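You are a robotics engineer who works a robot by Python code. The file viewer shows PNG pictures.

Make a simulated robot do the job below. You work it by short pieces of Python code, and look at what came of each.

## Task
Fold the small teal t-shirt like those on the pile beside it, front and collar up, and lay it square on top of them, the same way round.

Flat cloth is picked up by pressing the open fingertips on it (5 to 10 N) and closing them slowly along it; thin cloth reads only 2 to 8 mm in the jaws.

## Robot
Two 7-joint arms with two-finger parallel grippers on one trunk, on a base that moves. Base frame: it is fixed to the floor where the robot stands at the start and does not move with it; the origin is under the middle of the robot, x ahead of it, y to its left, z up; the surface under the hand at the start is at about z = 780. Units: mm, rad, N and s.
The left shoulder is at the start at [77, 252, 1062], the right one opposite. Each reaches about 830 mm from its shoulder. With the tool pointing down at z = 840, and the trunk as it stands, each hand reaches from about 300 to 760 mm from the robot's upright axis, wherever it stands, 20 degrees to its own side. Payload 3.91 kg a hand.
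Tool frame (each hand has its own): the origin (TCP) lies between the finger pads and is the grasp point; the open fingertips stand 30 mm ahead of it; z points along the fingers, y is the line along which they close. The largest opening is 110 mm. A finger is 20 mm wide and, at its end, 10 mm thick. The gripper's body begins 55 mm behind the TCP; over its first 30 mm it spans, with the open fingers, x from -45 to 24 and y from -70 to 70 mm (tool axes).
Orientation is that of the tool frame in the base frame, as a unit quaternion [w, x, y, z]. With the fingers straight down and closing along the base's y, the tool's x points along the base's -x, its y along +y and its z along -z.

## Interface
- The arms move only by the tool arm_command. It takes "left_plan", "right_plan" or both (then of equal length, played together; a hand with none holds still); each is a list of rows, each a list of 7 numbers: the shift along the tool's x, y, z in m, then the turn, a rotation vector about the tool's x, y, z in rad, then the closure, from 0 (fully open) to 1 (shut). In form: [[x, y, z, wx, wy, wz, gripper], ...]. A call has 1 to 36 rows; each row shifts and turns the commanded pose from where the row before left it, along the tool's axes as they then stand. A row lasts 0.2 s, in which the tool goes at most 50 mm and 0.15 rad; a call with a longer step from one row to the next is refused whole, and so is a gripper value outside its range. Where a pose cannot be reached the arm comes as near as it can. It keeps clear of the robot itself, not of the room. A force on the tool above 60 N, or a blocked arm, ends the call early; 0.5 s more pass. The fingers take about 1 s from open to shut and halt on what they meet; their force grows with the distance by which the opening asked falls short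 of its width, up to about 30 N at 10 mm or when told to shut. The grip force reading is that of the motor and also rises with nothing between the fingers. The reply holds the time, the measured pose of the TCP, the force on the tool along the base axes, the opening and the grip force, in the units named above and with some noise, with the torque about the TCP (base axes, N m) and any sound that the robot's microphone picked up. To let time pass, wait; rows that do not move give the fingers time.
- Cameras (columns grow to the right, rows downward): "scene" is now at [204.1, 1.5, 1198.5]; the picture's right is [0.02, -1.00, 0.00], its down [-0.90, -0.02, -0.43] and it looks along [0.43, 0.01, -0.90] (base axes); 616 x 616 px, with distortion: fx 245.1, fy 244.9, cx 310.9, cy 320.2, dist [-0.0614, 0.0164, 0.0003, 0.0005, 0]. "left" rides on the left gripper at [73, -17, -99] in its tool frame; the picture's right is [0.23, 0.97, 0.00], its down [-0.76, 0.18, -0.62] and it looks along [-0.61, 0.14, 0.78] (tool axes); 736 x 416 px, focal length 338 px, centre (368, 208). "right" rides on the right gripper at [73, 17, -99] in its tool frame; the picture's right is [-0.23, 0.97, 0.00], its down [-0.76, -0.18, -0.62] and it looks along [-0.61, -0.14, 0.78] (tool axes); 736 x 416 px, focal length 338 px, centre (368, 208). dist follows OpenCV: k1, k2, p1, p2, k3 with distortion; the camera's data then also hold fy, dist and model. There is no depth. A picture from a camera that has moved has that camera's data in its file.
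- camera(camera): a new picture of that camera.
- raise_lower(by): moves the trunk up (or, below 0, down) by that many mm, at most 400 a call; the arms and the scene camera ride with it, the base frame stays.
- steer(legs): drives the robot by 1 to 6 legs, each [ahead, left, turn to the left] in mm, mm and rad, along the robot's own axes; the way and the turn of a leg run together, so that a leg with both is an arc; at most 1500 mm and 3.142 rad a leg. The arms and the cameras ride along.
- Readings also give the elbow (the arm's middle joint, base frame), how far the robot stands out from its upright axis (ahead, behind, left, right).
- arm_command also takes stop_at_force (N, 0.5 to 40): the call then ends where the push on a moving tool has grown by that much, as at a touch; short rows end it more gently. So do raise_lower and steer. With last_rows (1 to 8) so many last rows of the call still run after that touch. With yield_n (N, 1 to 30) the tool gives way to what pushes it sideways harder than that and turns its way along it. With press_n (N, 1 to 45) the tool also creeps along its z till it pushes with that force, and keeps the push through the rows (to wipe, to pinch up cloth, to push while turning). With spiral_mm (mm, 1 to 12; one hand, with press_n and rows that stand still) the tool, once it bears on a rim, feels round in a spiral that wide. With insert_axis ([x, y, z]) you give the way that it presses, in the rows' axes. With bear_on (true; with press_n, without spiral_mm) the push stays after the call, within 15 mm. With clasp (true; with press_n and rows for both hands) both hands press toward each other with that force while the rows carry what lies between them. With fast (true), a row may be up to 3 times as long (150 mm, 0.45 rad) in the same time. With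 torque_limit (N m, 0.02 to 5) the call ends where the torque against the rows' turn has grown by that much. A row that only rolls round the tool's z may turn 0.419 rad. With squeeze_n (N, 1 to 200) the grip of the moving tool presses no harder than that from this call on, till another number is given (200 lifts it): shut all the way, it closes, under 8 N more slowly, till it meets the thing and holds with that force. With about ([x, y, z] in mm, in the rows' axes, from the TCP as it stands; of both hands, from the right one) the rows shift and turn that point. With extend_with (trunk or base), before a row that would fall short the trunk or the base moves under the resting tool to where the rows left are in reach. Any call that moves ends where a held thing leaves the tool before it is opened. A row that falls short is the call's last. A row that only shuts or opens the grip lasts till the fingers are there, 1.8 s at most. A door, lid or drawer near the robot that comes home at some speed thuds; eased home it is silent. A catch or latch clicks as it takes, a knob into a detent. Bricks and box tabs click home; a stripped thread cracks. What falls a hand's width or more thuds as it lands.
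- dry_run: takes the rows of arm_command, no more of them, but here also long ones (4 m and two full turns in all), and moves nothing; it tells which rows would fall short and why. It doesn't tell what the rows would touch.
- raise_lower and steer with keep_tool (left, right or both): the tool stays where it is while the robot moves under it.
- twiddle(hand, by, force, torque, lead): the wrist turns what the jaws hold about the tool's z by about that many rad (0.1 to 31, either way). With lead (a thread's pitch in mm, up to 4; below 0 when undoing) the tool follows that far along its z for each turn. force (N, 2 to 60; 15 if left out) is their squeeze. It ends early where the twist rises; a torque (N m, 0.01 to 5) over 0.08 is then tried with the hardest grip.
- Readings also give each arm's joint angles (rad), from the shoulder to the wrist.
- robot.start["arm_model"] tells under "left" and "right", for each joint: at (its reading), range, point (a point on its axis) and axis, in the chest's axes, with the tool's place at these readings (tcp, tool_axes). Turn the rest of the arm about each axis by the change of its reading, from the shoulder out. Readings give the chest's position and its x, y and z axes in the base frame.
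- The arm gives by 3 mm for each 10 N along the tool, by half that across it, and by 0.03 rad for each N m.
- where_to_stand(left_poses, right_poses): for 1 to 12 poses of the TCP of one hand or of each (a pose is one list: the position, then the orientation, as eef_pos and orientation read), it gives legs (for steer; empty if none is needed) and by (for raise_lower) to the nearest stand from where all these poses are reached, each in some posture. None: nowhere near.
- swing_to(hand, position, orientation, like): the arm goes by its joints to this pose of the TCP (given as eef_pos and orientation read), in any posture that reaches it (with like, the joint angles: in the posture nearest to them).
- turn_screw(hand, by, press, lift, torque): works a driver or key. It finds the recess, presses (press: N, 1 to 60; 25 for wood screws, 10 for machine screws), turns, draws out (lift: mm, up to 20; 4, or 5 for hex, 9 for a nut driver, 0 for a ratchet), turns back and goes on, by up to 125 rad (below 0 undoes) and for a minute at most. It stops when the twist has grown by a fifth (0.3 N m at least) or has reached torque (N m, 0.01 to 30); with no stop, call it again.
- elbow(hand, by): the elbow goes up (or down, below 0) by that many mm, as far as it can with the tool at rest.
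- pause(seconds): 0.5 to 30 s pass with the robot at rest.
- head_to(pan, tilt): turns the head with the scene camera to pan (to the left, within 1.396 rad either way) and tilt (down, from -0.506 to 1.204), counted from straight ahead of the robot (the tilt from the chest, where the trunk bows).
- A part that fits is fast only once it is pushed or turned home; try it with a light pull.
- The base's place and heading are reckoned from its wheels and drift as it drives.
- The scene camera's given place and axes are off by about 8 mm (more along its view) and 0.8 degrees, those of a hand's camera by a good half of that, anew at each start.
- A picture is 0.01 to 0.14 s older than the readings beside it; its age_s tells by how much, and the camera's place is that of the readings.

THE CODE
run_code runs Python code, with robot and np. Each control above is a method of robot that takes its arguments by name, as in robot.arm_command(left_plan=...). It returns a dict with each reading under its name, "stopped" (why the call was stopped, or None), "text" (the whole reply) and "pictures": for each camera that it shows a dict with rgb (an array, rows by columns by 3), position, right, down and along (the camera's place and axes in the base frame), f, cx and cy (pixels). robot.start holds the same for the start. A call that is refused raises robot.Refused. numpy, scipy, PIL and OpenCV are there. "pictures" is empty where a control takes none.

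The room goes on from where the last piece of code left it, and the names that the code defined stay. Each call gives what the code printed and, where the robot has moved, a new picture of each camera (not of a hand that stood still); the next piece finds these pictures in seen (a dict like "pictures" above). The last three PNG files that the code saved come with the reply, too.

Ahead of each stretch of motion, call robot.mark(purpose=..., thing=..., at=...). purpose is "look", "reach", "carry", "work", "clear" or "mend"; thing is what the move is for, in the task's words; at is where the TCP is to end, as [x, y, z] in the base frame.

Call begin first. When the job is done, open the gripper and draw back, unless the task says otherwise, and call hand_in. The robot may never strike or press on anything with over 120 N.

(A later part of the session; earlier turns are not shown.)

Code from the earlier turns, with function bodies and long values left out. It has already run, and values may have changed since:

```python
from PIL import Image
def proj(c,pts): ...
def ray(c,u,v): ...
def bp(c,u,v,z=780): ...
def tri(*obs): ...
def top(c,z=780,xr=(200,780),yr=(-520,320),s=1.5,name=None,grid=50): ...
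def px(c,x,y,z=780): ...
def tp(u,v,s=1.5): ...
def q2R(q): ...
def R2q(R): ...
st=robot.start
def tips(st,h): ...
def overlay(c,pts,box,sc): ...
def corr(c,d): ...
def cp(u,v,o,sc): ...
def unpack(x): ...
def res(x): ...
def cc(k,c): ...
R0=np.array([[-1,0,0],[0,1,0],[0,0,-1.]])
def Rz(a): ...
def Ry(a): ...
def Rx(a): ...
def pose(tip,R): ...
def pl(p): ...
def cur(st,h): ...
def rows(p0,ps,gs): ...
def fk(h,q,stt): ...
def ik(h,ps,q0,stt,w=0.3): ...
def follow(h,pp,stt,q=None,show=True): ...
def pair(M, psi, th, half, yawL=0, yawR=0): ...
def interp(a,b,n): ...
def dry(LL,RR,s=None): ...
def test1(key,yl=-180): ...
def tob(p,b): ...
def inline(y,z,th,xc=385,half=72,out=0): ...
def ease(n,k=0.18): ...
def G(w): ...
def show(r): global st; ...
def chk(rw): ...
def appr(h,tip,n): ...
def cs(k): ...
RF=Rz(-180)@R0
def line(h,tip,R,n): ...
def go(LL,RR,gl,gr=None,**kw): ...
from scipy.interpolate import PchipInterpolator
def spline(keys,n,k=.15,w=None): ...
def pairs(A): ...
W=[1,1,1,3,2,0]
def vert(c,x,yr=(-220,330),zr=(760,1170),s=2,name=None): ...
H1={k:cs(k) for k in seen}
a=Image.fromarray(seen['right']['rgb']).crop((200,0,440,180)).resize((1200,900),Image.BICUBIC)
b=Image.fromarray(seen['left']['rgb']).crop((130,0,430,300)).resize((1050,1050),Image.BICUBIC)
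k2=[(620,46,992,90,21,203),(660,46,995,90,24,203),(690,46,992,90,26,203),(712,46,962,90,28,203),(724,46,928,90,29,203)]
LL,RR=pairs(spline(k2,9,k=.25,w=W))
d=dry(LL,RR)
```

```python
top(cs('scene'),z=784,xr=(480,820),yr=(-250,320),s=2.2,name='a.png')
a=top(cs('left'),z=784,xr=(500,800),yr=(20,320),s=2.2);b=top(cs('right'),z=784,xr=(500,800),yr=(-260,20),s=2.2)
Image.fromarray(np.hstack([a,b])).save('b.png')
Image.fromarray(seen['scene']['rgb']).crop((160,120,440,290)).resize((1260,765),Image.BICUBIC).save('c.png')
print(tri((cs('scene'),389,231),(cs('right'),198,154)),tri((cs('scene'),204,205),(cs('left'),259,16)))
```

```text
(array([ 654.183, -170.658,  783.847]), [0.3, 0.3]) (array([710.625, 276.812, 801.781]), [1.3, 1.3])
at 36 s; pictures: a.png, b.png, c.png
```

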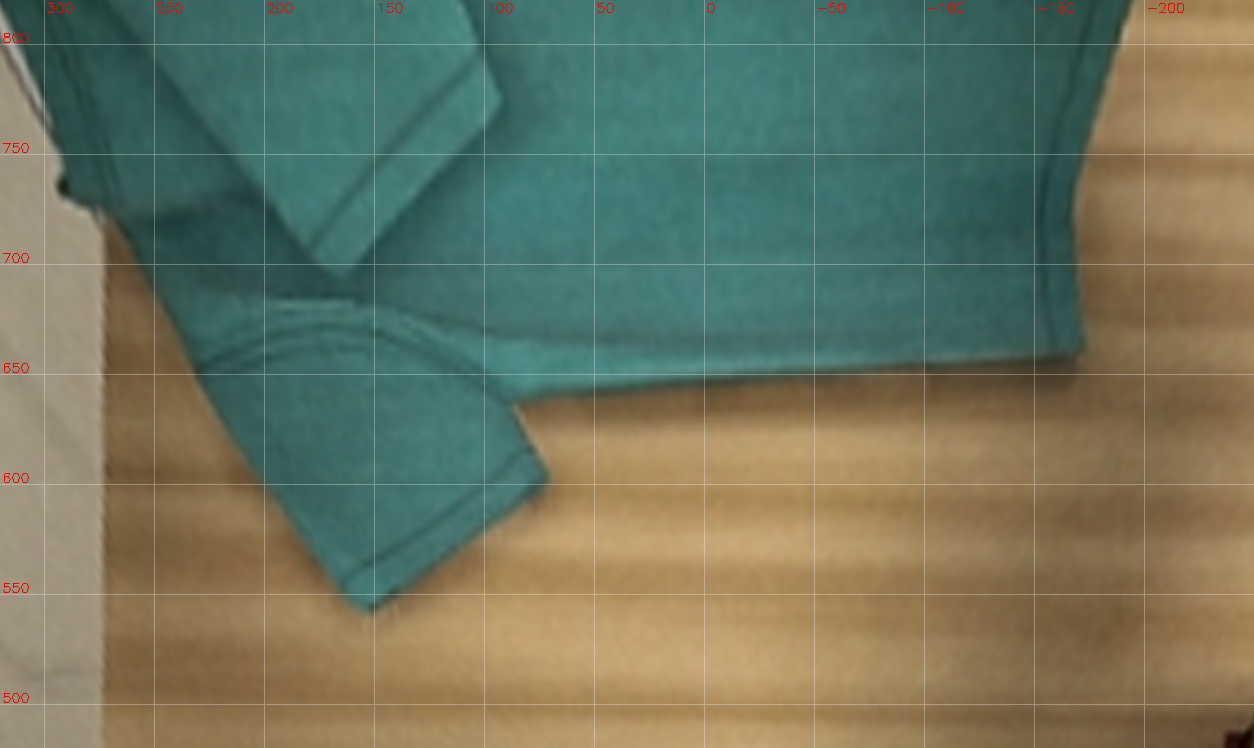

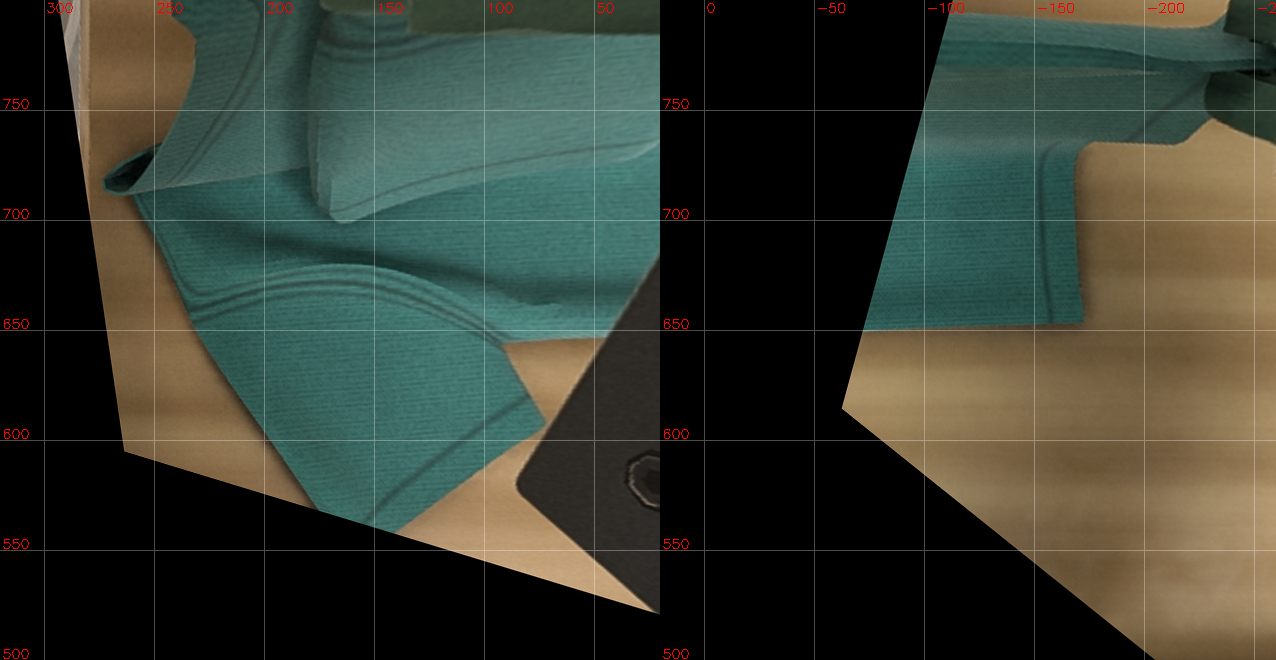

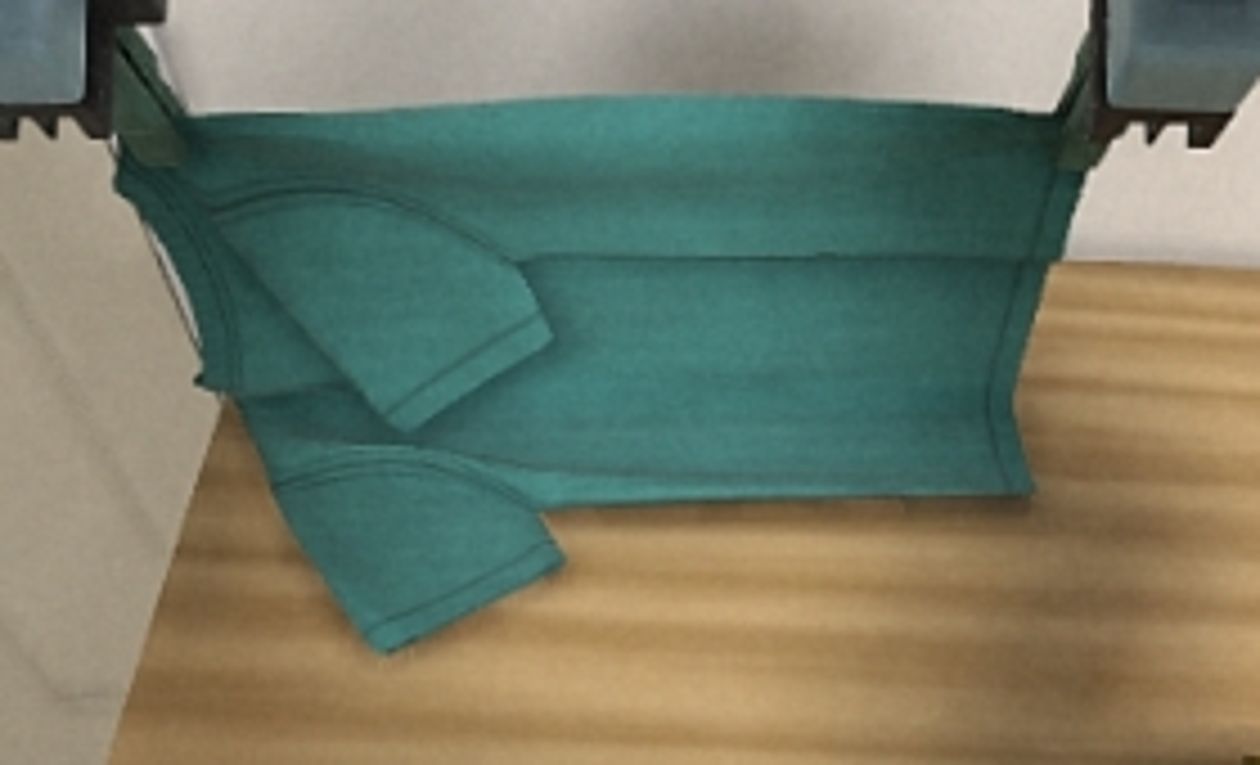

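```python
k3=[(724,46,928,90,29,203),(682,46,922,91,30,203),(640,46,902,92.5,32,203),(605,46,868,94,34,203),(586,46,832,94.5,36,203)]
k4=[(586,46,832,94.5,36,203),(574,46,797,94.5,40,203)]
LL,RR=pairs(spline(k3,10,k=.25,w=W));L2,R2=pairs(spline(k4,3));d=dry(LL+L2,RR+R2);print(d)
robot.mark(purpose='work',thing='small teal t-shirt, fold the body over both sides',at=[540,248,822])
if d.startswith('every'): r=go(LL,RR,1.0)
```

```text
every row is in reach
stopped None t 39.1
left tip [569.8 248.4 834.1] z [ 0.59  0.05 -0.81] x [-0.08  1.    0.  ] F [-0.4, -0.8, -0.9] w 3.5 g 29.9 q [2.084, 0.955, -1.676, 2.114, 0.85, -1.295, -0.202]
right tip [ 602.7 -156.5  830. ] z [ 0.59  0.05 -0.81] x [-0.07  1.    0.  ] F [0.1, 2.1, 0.3] w 4.5 g 8.6 q [2.11, 0.707, -1.714, 1.953, -2.265, 1.227, -0.239]
at 39 s; pictures: scene, right, left
```

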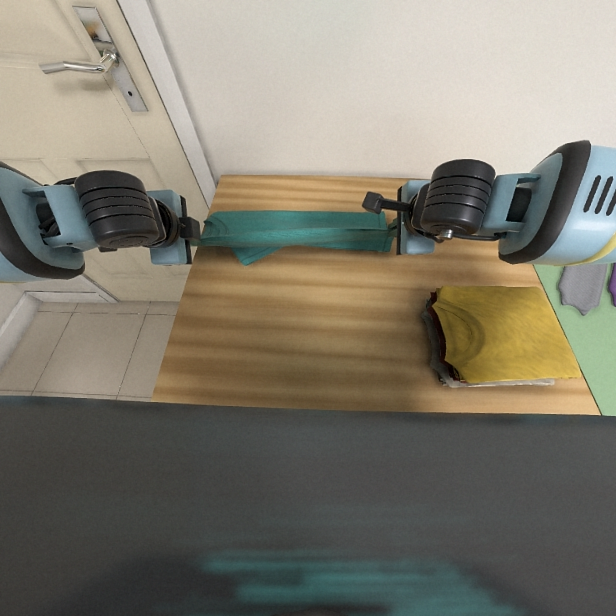

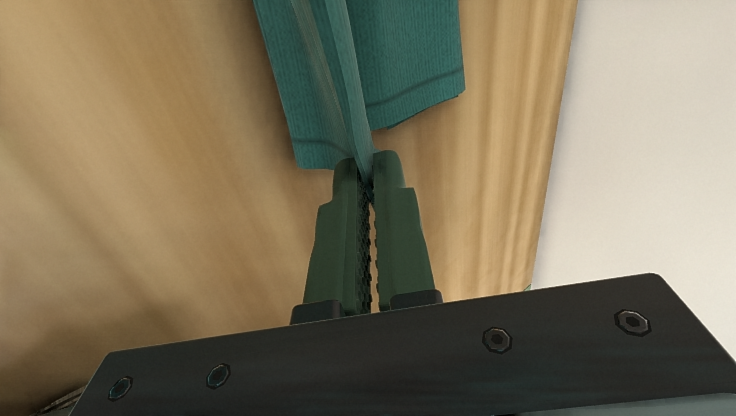

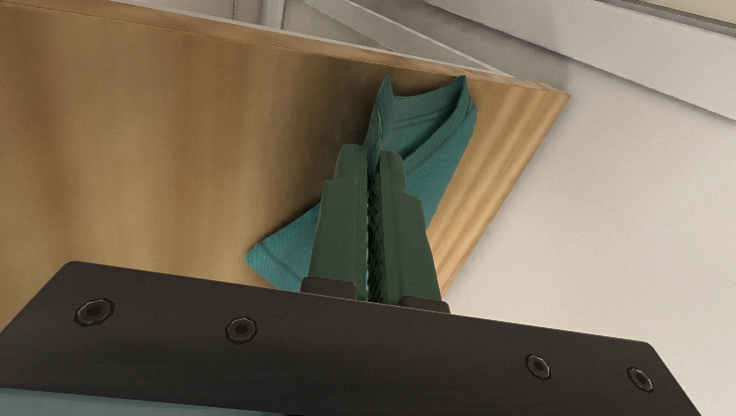

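```python
top(cs('scene'),z=786,xr=(480,820),yr=(-250,320),s=2.2,name='a.png')
a=top(cs('left'),z=786,xr=(500,800),yr=(100,320),s=2.5);b=top(cs('right'),z=786,xr=(500,800),yr=(-240,20),s=2.5)
Image.fromarray(np.hstack([a,b])).save('b.png')
a=Image.fromarray(seen['scene']['rgb']).crop((185,190,405,280)).resize((1320,540),Image.BICUBIC)
b=Image.fromarray(seen['right']['rgb']).crop((230,0,560,190)).resize((1320,760),Image.BICUBIC)
Image.fromarray(np.vstack([a,b])).save('c.png')
print(tri((cs('scene'),391,251),(cs('right'),299,168)))
```

```text
(array([ 586.621, -163.372,  788.878]), [2.3, 2.3])
at 39 s; pictures: a.png, b.png, c.png
```

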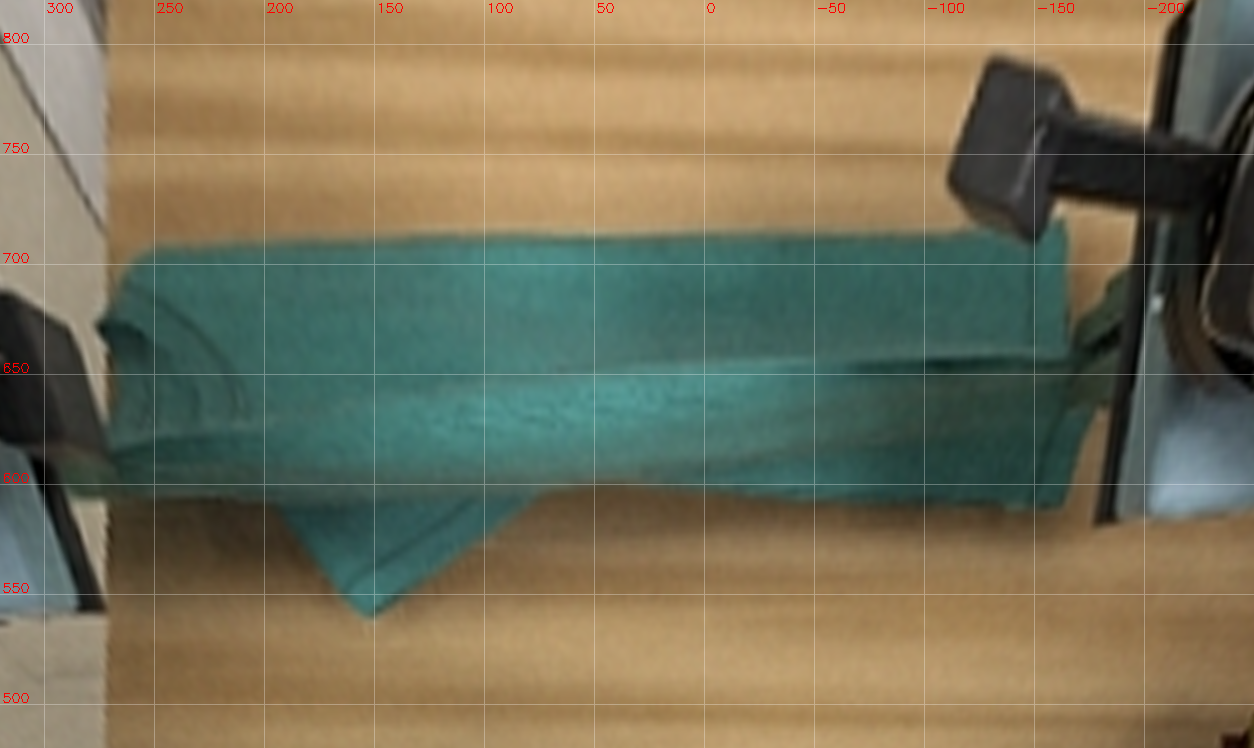

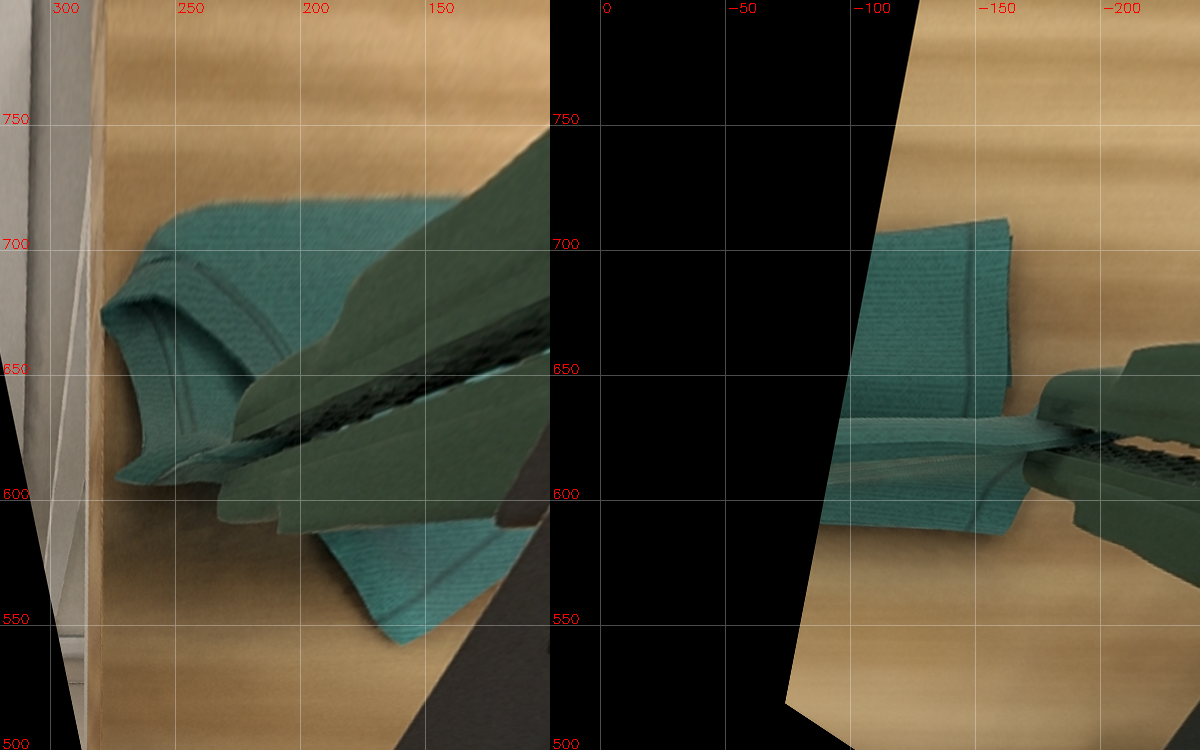

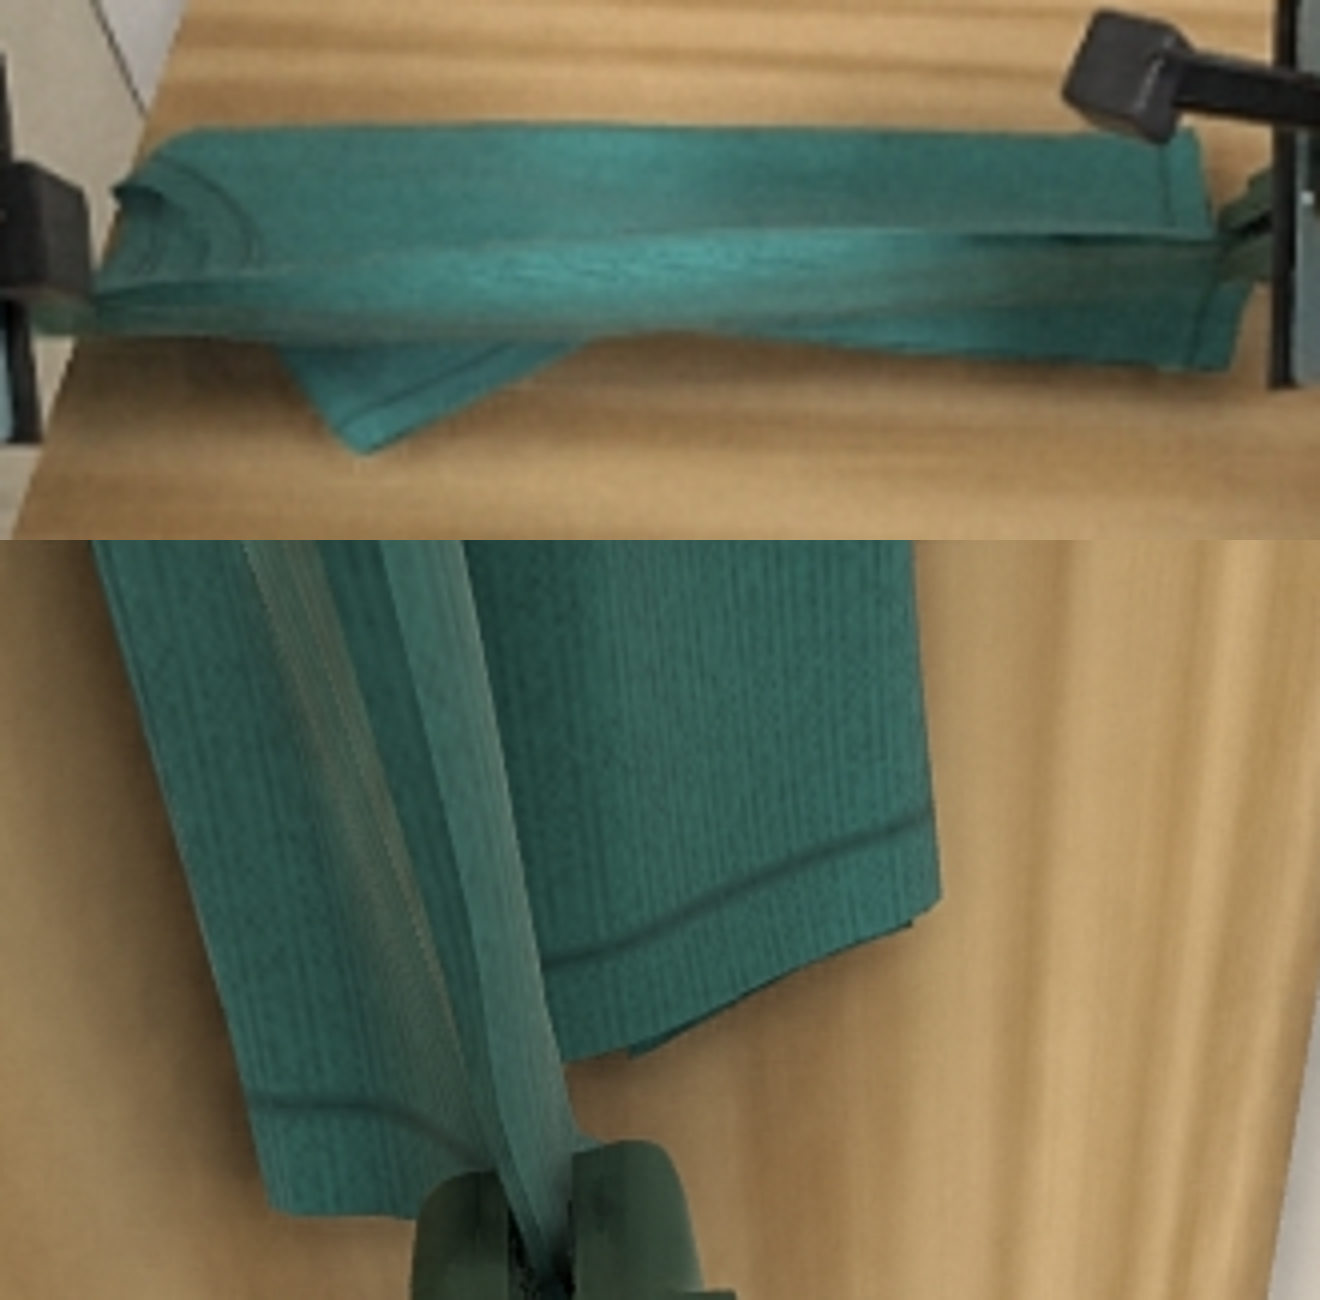

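```python
def bpy(c,u,v,y):
    d=ray(c,u,v);p=np.array(c['position']);return p+d*(y-p[1])/d[1]
c=cs('right');print(c['position'])
for yy in (-147,-151):
  print([bpy(c,230+u/4,(v-540)/4,yy)[[0,2]].round(0).tolist() for u,v in [(250,1101),(320,1105),(380,1107),(430,1125),(480,1150)]])
  print([bpy(c,230+u/4,(v-540)/4,yy)[[0,2]].round(0).tolist() for u,v in [(545,965),(620,945),(700,905),(800,860),(930,815)]])
c=cs('scene')
print([bpy(c,185+u/6,190+v/6,-149)[[0,2]].round(0).tolist() for u,v in [(1186,362),(1190,335),(1200,308),(1215,282)]])
for th in (50,55,60,65):
    A=np.array([(586,46,832,94,(36+th)/2,203),(572,46,826,92,th,203),(555,46,815,90,th-3,203),(548,46,800,90,48,203)])
    print(th,dry(*pairs(A)))
```

```text
[536.552 -82.168 938.529]
[[588.0, 786.0], [593.0, 796.0], [597.0, 803.0], [598.0, 812.0], [599.0, 822.0]]
[[635.0, 784.0], [645.0, 788.0], [662.0, 786.0], [682.0, 786.0], [706.0, 790.0]]
[[591.0, 777.0], [597.0, 787.0], [601.0, 794.0], [602.0, 804.0], [602.0, 815.0]]
[[641.0, 774.0], [652.0, 779.0], [669.0, 777.0], [691.0, 777.0], [716.0, 781.0]]
[[594.0, 784.0], [599.0, 792.0], [599.0, 806.0], [595.0, 824.0]]
50 every row is in reach
55 every row is in reach
60 every row is in reach
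65 right hand would fall short: row 2 (row 2: joint 5 at its end (1 is at the shoulder); short by 12.0 mm and 0.105 rad; another posture of the arm reaches the last pose; with extend_with the robot looks for a place from which the rows are in reach)
at 39 s; pictures: scene
```

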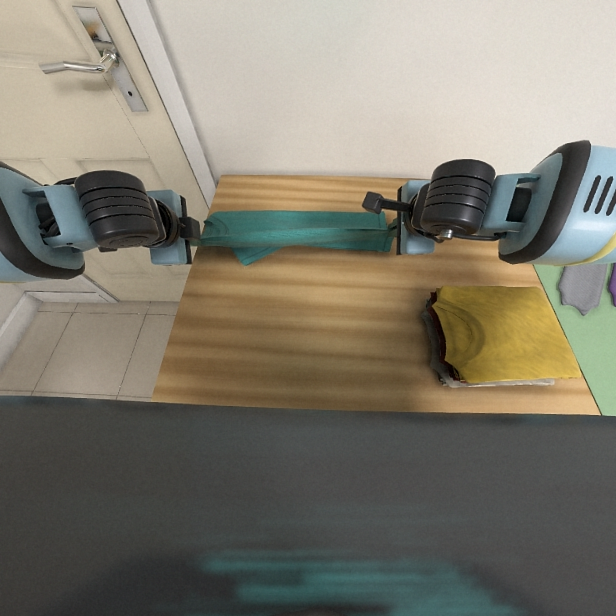

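```python
def tri2(c1,p1,c2,p2,z=830): return tri((c1,*proj(c1,[*p1,z])),(c2,*proj(c2,[*p2,z])))
pp=[]
for a,b in [((432,-193),(405,-183)),((424,-202),(418,-199)),((424,-207),(427,-207)),((341,-193),(319,-185)),((325,-212),(328,-210))]:
    t=tri2(H1['right'],a,H1['scene'],b);print(t);pp.append(t[0])
pp+= [np.array(p,float) for p in [(450,-218,825),(468,-225,820),(468,-222,800),(450,-212,795)]]
def clear(ps):
    o=[]
    for p in pp:
        q=ps[1].T@(p-ps[0]);lo=np.array([-45,-70,-135]);hi=np.array([24,70,-55])
        o.append(np.linalg.norm(np.maximum(0,np.maximum(lo-q,q-hi))))
    return round(min(o),1)
for xx in (552,560):
  for th in (35,40,46):
    for ln in (0,6):
        R=Rz(90)@Rx(-th)@Ry(ln)@RF
        ps=pose((xx,-157,797),R);print(xx,th,ln,R[:,2].round(2),clear(ps),clear((ps[0]+[-25,0,5],R)))
```

```text
(array([ 427.314, -204.546,  786.868]), [0.4, 0.4])
(array([ 422.949, -204.279,  820.97 ]), [0.5, 0.5])
(array([ 424.658, -205.315,  833.98 ]), [0.5, 0.5])
(array([ 329.302, -202.768,  794.356]), [0.1, 0.1])
(array([ 326.761, -209.669,  833.195]), [1.3, 1.3])
552 35 0 [ 0.57 -0.   -0.82] 13.5 3.3
552 35 6 [ 0.57 -0.1  -0.81] 19.1 13.2
552 40 0 [ 0.64 -0.   -0.77] 5.0 3.3
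552 40 6 [ 0.64 -0.1  -0.76] 15.0 12.5
552 46 0 [ 0.72 -0.   -0.69] 3.3 2.3
552 46 6 [ 0.72 -0.1  -0.69] 13.7 11.5
560 35 0 [ 0.57 -0.   -0.82] 16.5 3.9
560 35 6 [ 0.57 -0.1  -0.81] 24.3 12.6
560 40 0 [ 0.64 -0.   -0.77] 10.4 3.3
560 40 6 [ 0.64 -0.1  -0.76] 18.1 12.3
560 46 0 [ 0.72 -0.   -0.69] 3.3 2.3
560 46 6 [ 0.72 -0.1  -0.69] 15.9 11.8
at 39 s; pictures: none, as the robot has not moved
```

```python
def hp(a): return pose(a[:3],Rz(a[3])@Rx(-a[4])@Ry(a[5])@RF)
kR=[(602.7,-156.5,830,94.5,36,0),(606,-156.5,843,94,43,1),(593,-156.5,834,93,49,3),(567,-156.5,824,91,50,6),(555,-156.5,803,90,43,7)]
kL=[(569.8,248.4,834,94.5,36,0),(570,248.5,838,94,42,0),(566,249,833,93,47,0),(559,249.5,822,91,48,0),(553,249.5,804,90,43,0)]
tt=np.array([0,3,5.5,9,13]);ti=np.arange(1,14)
LL=[hp(a) for a in PchipInterpolator(tt,kL)(ti)];RR=[hp(a) for a in PchipInterpolator(tt,kR)(ti)]
d=dry(LL,RR);print(d,[clear(p) for p in RR])
if d.startswith('every'): r=go(LL,RR,1.0)
```

```text
every row is in reach [np.float64(54.7), np.float64(54.8), np.float64(52.4), np.float64(45.0), np.float64(35.7), np.float64(30.9), np.float64(27.8), np.float64(23.8), np.float64(19.5), np.float64(17.5), np.float64(17.0), np.float64(17.2), np.float64(17.6)]
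stopped None t 42.3
left tip [553.3 249.6 803.5] z [ 0.68 -0.   -0.73] x [ 0.01  1.   -0.  ] F [-0.4, -0.2, -0.8] w 3.5 g 30.2 q [1.995, 1.028, -1.752, 2.213, 0.571, -1.183, -0.133]
right tip [ 554.6 -156.   802.9] z [ 0.68 -0.13 -0.73] x [ 0.08  0.99 -0.09] F [-0.5, 1.7, 0.2] w 4.5 g 8.7 q [2.023, 0.641, -1.78, 2.122, -2.546, 1.52, 0.082]
at 42 s; pictures: scene, right, left
```

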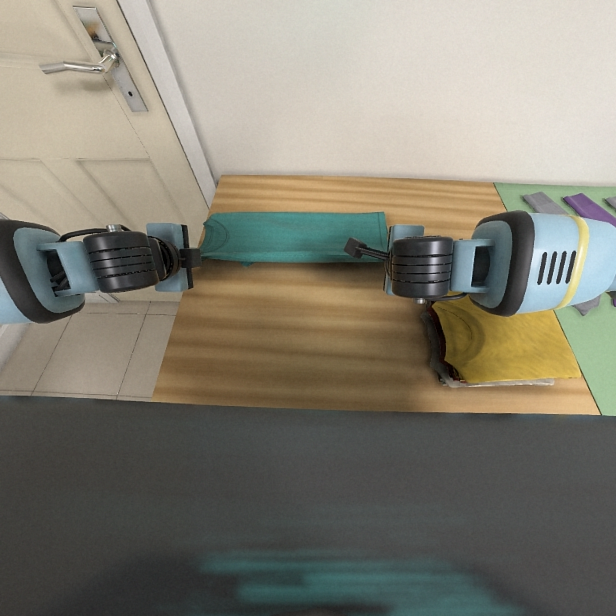

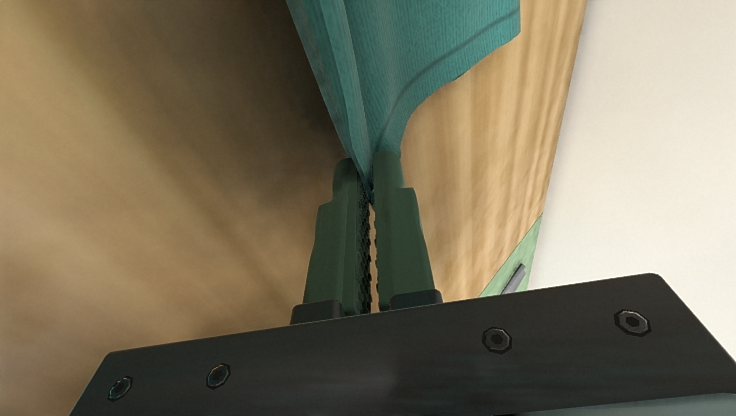

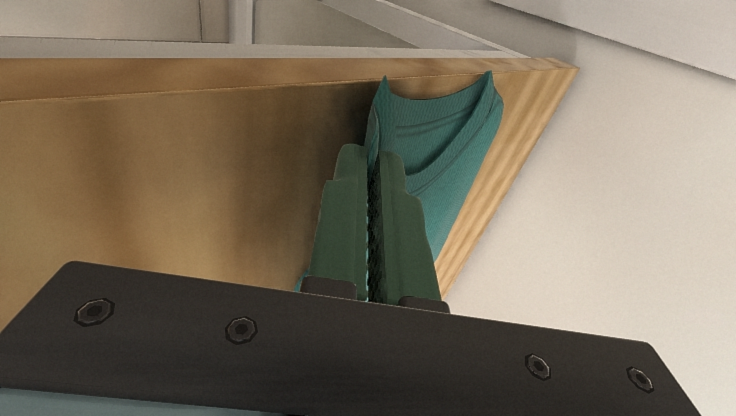

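```python
top(cs('scene'),z=788,xr=(480,780),yr=(-250,320),s=2.2,name='a.png')
a=top(cs('left'),z=786,xr=(500,800),yr=(100,320),s=2.5);b=top(cs('right'),z=786,xr=(500,800),yr=(-240,20),s=2.5)
Image.fromarray(np.hstack([a,b])).save('b.png')
a=Image.fromarray(seen['scene']['rgb']).crop((185,195,405,285)).resize((1320,540),Image.BICUBIC)
b=Image.fromarray(seen['right']['rgb']).crop((230,0,560,190)).resize((1320,760),Image.BICUBIC)
Image.fromarray(np.vstack([a,b])).save('c.png')
```

```text
at 42 s; pictures: a.png, b.png, c.png
```

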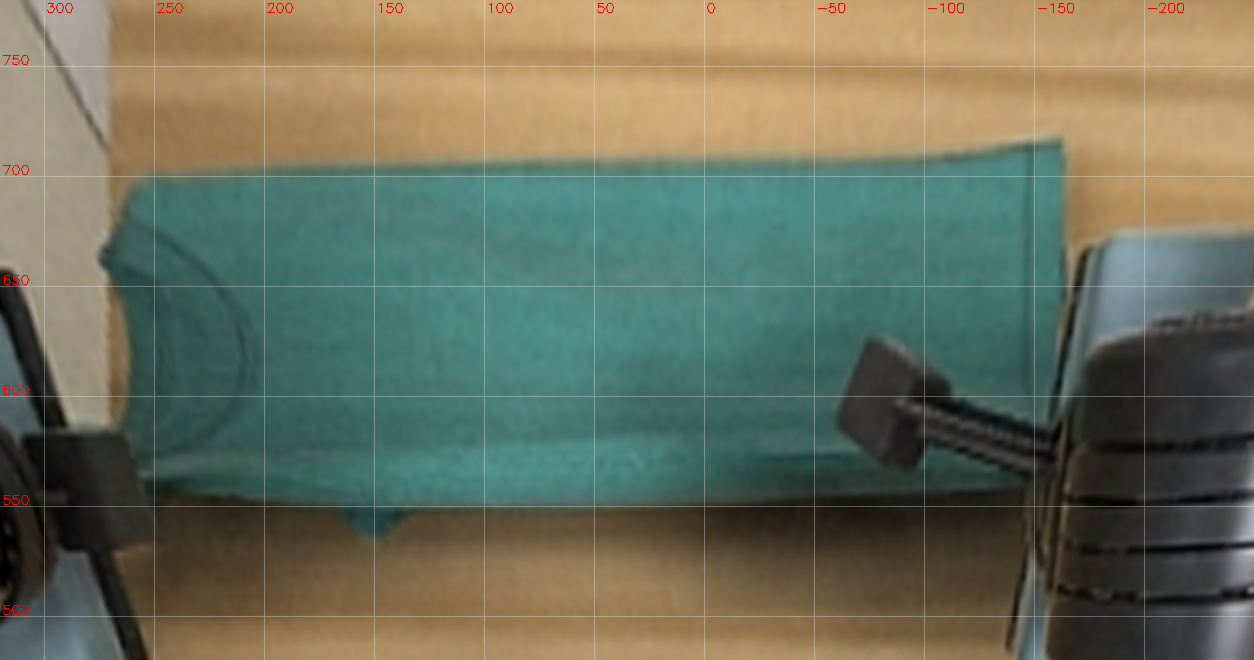

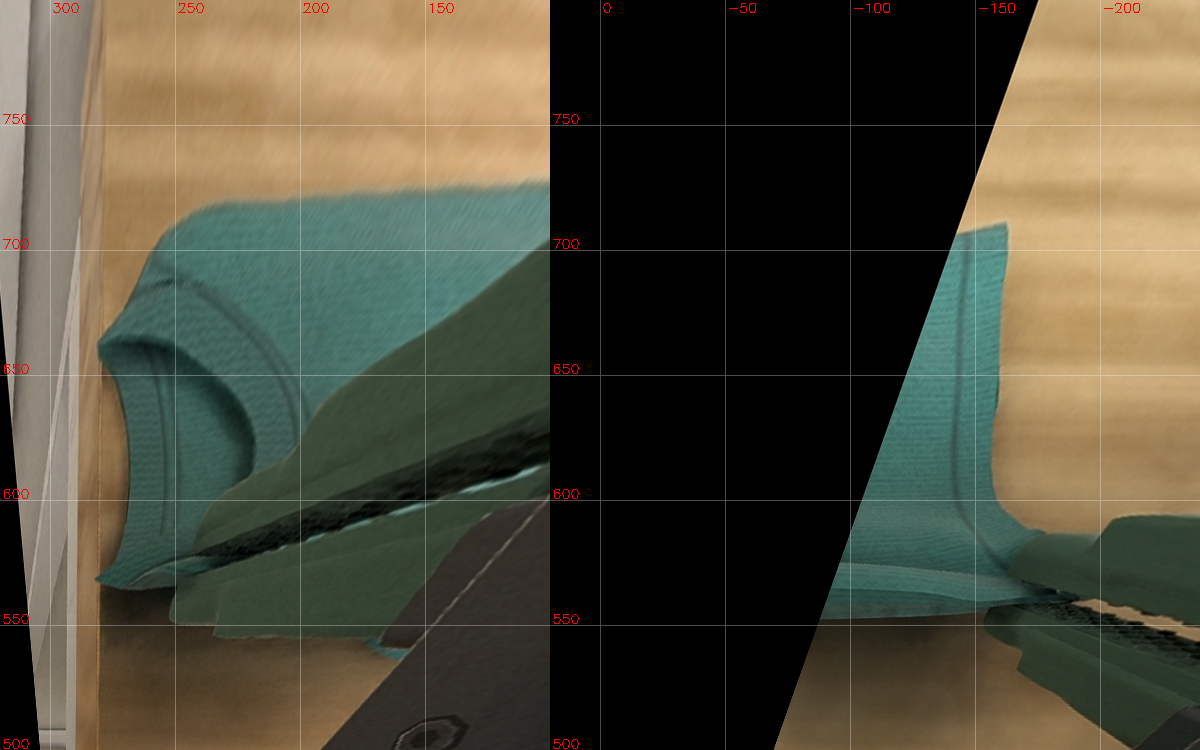

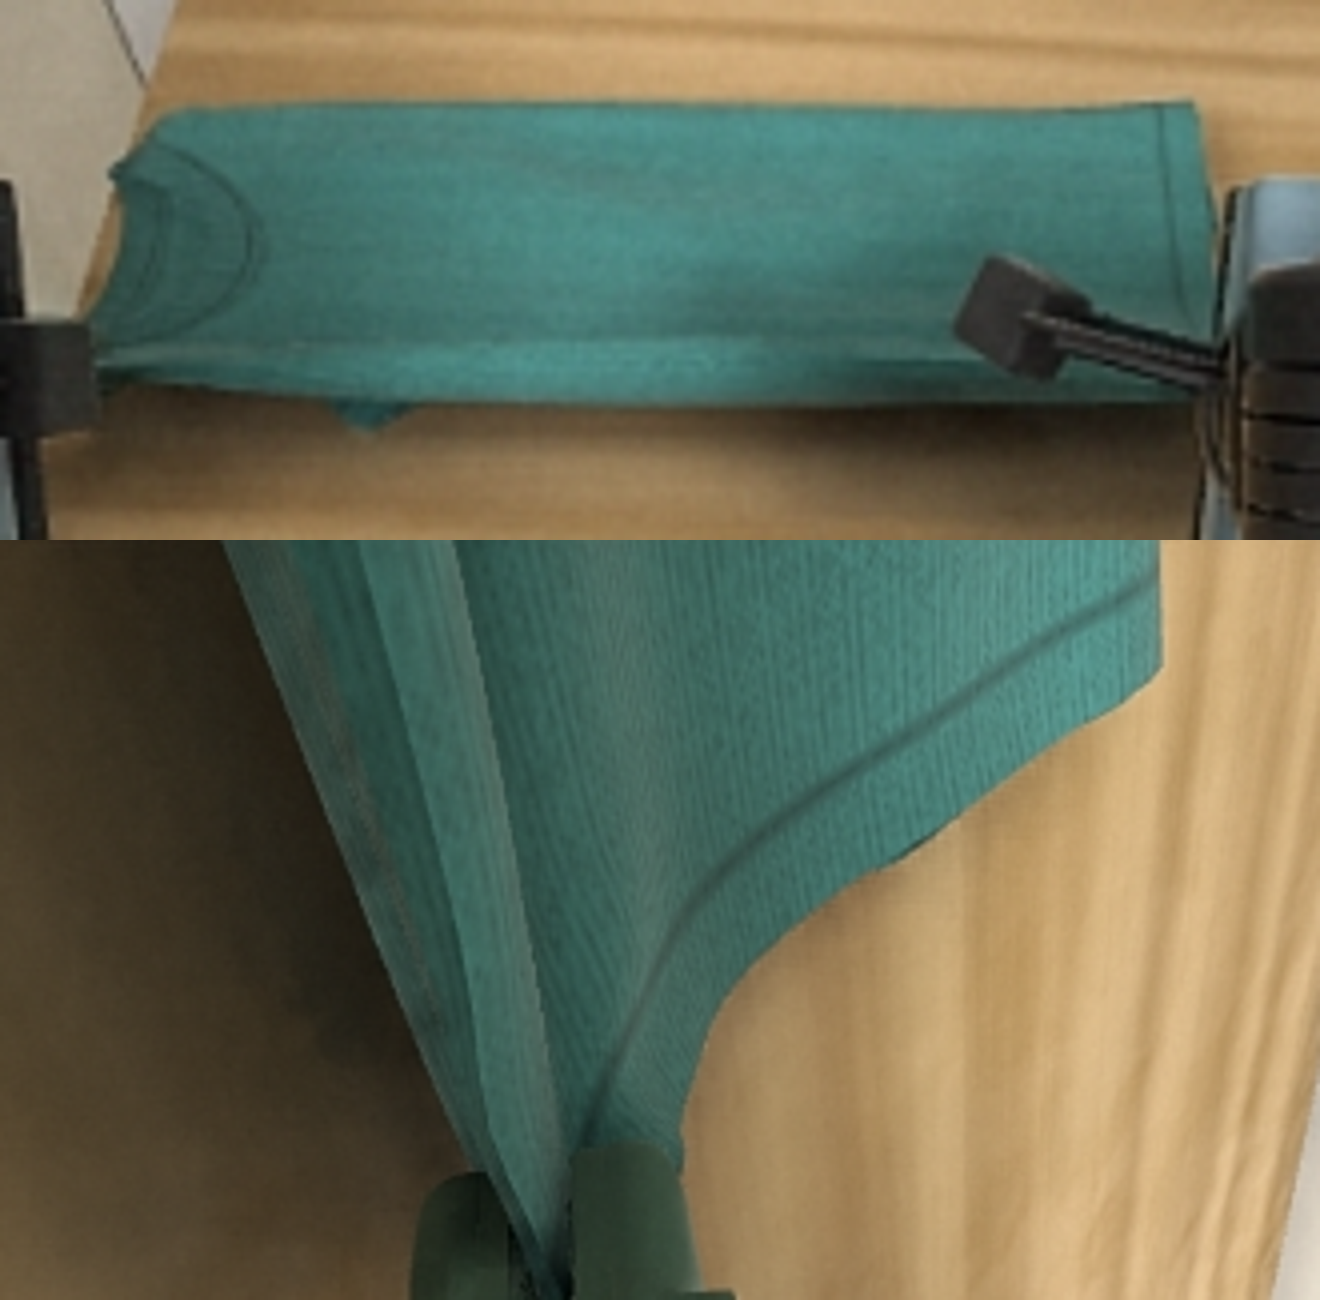

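```python
Image.fromarray(seen['left']['rgb']).crop((0,0,640,130)).resize((1600,325),Image.BICUBIC).save('a.png')
H2={k:cs(k) for k in seen}
def bpx(c,u,v,x):
    d=ray(c,u,v);p=np.array(c['position']);return p+d*(x-p[0])/d[0]
c=cs('left');print(c['position'])
for uv in [(240,40),(240,2),(205,40),(200,2),(100,50),(530,55),(400,20),(330,0)]: print(uv,bpy(c,*uv,265).round(0),bp(c,*uv,0).round(0))
def pick(xf,xn,y,z,lf=0,ln=0):
    return pose((xf,y,z),Ry(-lf)@RF),pose((xn,y,z),Ry(-ln)@R0)
for xf,lf,ln in [(685,0,0),(685,5,10),(685,8,14),(675,0,5),(675,5,10)]:
    a=pick(xf,547,52,830,lf,ln);b=pick(xf,547,52,783,lf,ln)
    up=[(p[0]+[0,0,90],p[1]) for p in (cur(st,'left'),cur(st,'right'))]
    print(xf,lf,ln,dry([up[0],a[0],b[0]],[up[1],a[1],b[1]])[:400])
    follow('left',[a[0],b[0]],st)
```

```text
[456.122 323.044 880.92 ]
(240, 40) [555. 265. 686.] [906.  60.   0.]
(240, 2) [604. 265. 592.] [907. 146.   0.]
(205, 40) [535. 265. 688.] [818.  58.   0.]
(200, 2) [568. 265. 604.] [812. 138.   0.]
(100, 50) [486. 265. 704.] [605.  34.   0.]
(530, 55) [899. 265. 716.] [2819.   13.    0.]
(400, 20) [789. 265. 602.] [1506.  140.    0.]
(330, 0) [738. 265. 537.] [1180.  174.    0.]
685 0 0 every row is in reach
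l 0 [685.  52. 860.] [ 2.07 -0.14 -1.33  0.38  1.31 -1.6  -2.63] 0.2 [ 402.  176. 1048.]
l 1 [685.  52. 813.] [ 2.01 -0.2  -1.37  0.24  1.32 -1.51 -2.7 ] 0.2 [ 395.  156. 1030.]
685 5 10 every row is in reach
l 0 [682.  52. 860.] [ 2.06  0.   -1.42  0.7   1.35 -1.54 -2.46] 0.1 [ 409.  224. 1042.]
l 1 [682.  52. 813.] [ 2.   -0.01 -1.47  0.66  1.35 -1.46 -2.47] 0.0 [ 407.  219. 1021.]
685 8 14 every row is in reach
l 0 [681.  52. 860.] [ 2.06  0.06 -1.46  0.82  1.35 -1.5  -2.38] 0.0 [ 410.  241. 1042.]
l 1 [681.  52. 813.] [ 2.    0.05 -1.5   0.79  1.33 -1.42 -2.39] 0.0 [ 408.  237. 1020.]
675 0 5 left hand would fall short: row 2, 3 (row 2: the arm would meet the other arm; short by 4.0 mm and 0.017 rad; another posture of the arm reaches the last pose; with extend_with the robot looks for a place from which the rows are in reach)
l 0 [675.  52. 860.] [ 2.06 -0.05 -1.38  0.58  1.37 -1.61 -2.52] 0.1 [ 407.  206. 1043.]
l 1 [675.  52. 813.] [ 2.   -0.07 -1.43  0.53  1.37 -1.53 -2.55] 0.0 [ 404.  200. 1022.]
675 5 10 every row is in reach
l 0 [672.  52. 860.] [ 2.06  0.05 -1.44  0.8   1.37 -1.54 -2.39] 0.0 [ 410.  239. 1042.]
l 1 [672.  52. 813.] [ 2.    0.04 -1.49  0.77  1.36 -1.46 -2.4 ] 0.0 [ 408.  235. 1020.]
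at 42 s; pictures: scene, a.png
```

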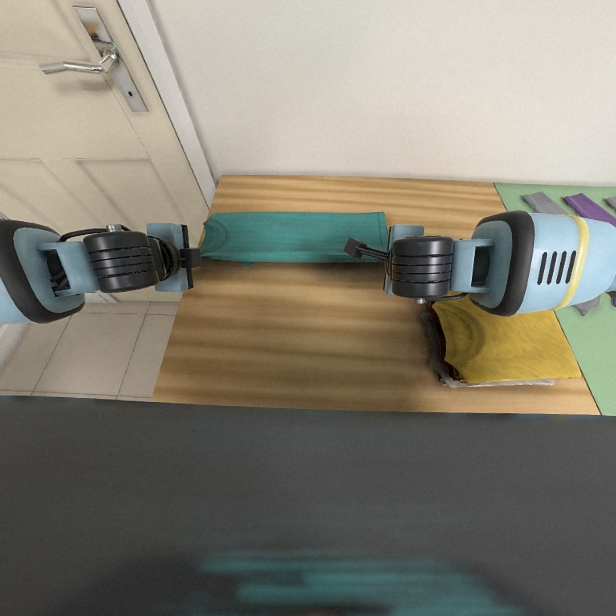

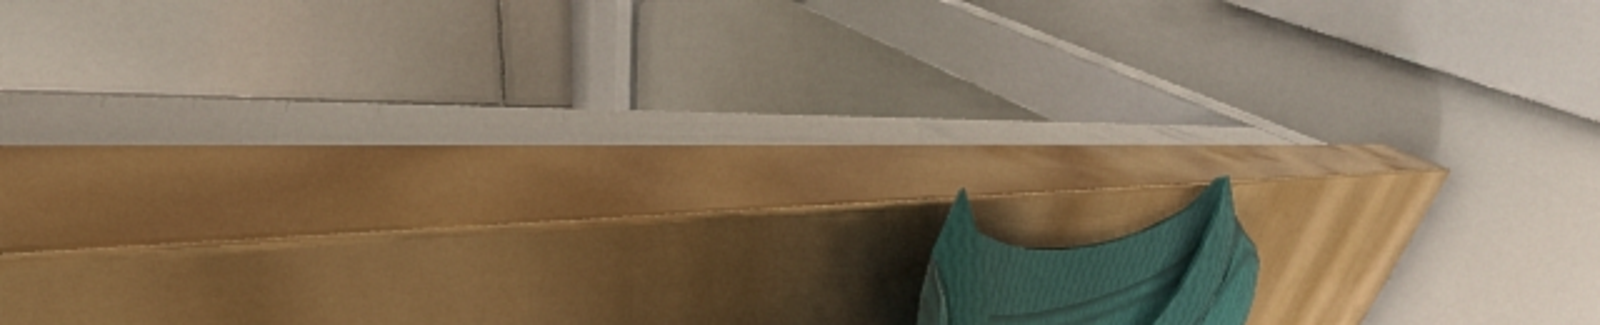

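```python
robot.mark(purpose='clear',thing='small teal t-shirt, folded edge',at=[490,200,890])
kR=[(552,-156.5,799,90,43,7),(550,-156.5,798,90,43,7),(550,-156.5,798,90,43,7),(543,-156.5,800,90,42,7),(532,-156.5,804,90,40,7),(521,-155,812,90,37,7),(512,-151,828,88,32,6),(508,-144,848,85,26,5),(508,-137,862,83,22,4)]
kL=[(550,249.5,801,90,43,0),(548,249.5,800,90,43,0),(548,249.5,800,90,43,0),(541,249.5,802,90,42,0),(530,249.5,806,90,40,0),(519,249.5,814,90,37,0),(513,248,830,88,32,0),(513,243,850,85,26,0),(517,238,864,83,22,0)]
gs=[1,1,G(20),G(20),G(20),G(22),G(26),G(30),G(34)]
LL=[hp(a) for a in kL];RR=[hp(a) for a in kR];print([clear(p) for p in RR]);d=dry(LL,RR);print(d)
if d.startswith('every'): r=go(LL,RR,gs)
```

```text
[np.float64(17.2), np.float64(16.7), np.float64(16.7), np.float64(15.0), np.float64(14.7), np.float64(21.5), np.float64(44.4), np.float64(74.2), np.float64(94.9)]
every row is in reach
stopped None t 44.8
left tip [516.7 239.4 864.6] z [ 0.37 -0.04 -0.93] x [ 0.12  0.99 -0.  ] F [-0.7, 0.6, -1.2] w 34.6 g 0.0 q [2.231, 1.004, -1.662, 2.152, 1.272, -1.339, -0.499]
right tip [ 508.4 -138.1  861.9] z [ 0.36 -0.12 -0.92] x [ 0.15  0.99 -0.07] F [0.2, 0.4, -0.4] w 33.6 g 0.1 q [2.142, 0.6, -1.567, 2.073, -1.944, 1.655, 0.021]
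at 45 s; pictures: scene, right, left
```

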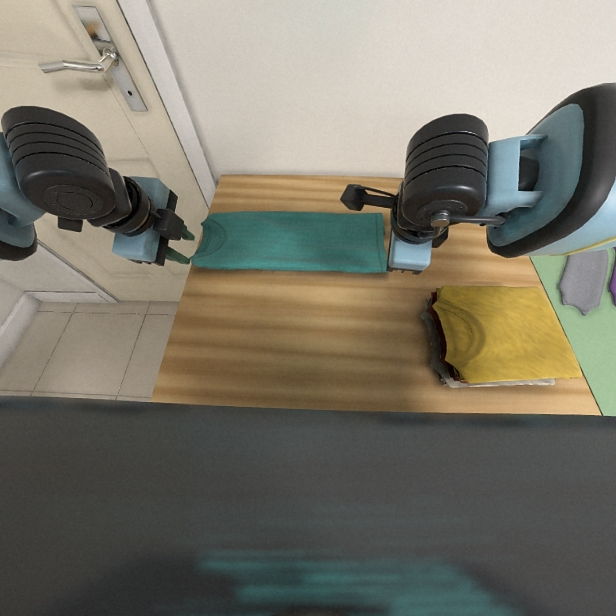

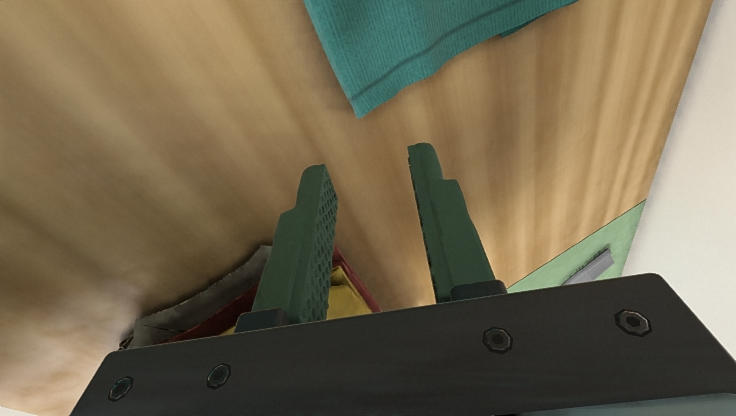

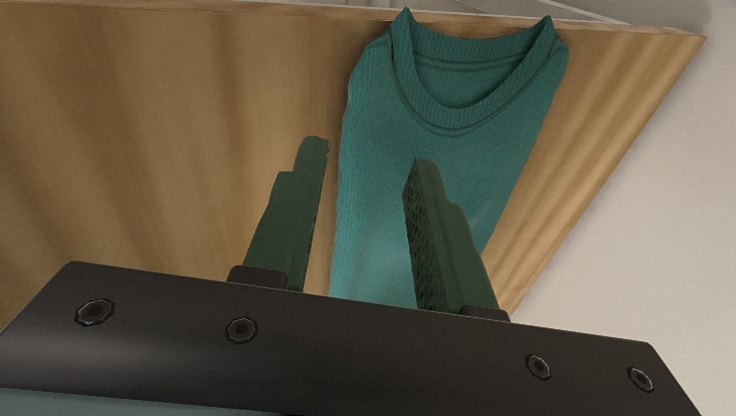

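```python
H3={k:cs(k) for k in seen}
top(cs('scene'),z=788,xr=(480,780),yr=(-250,320),s=2.2,name='a.png')
a=top(cs('left'),z=790,xr=(480,780),yr=(20,320),s=2.2);b=top(cs('right'),z=786,xr=(480,780),yr=(-240,20),s=2.2)
Image.fromarray(np.hstack([a,b])).save('b.png')
```

```text
at 45 s; pictures: a.png, b.png
```

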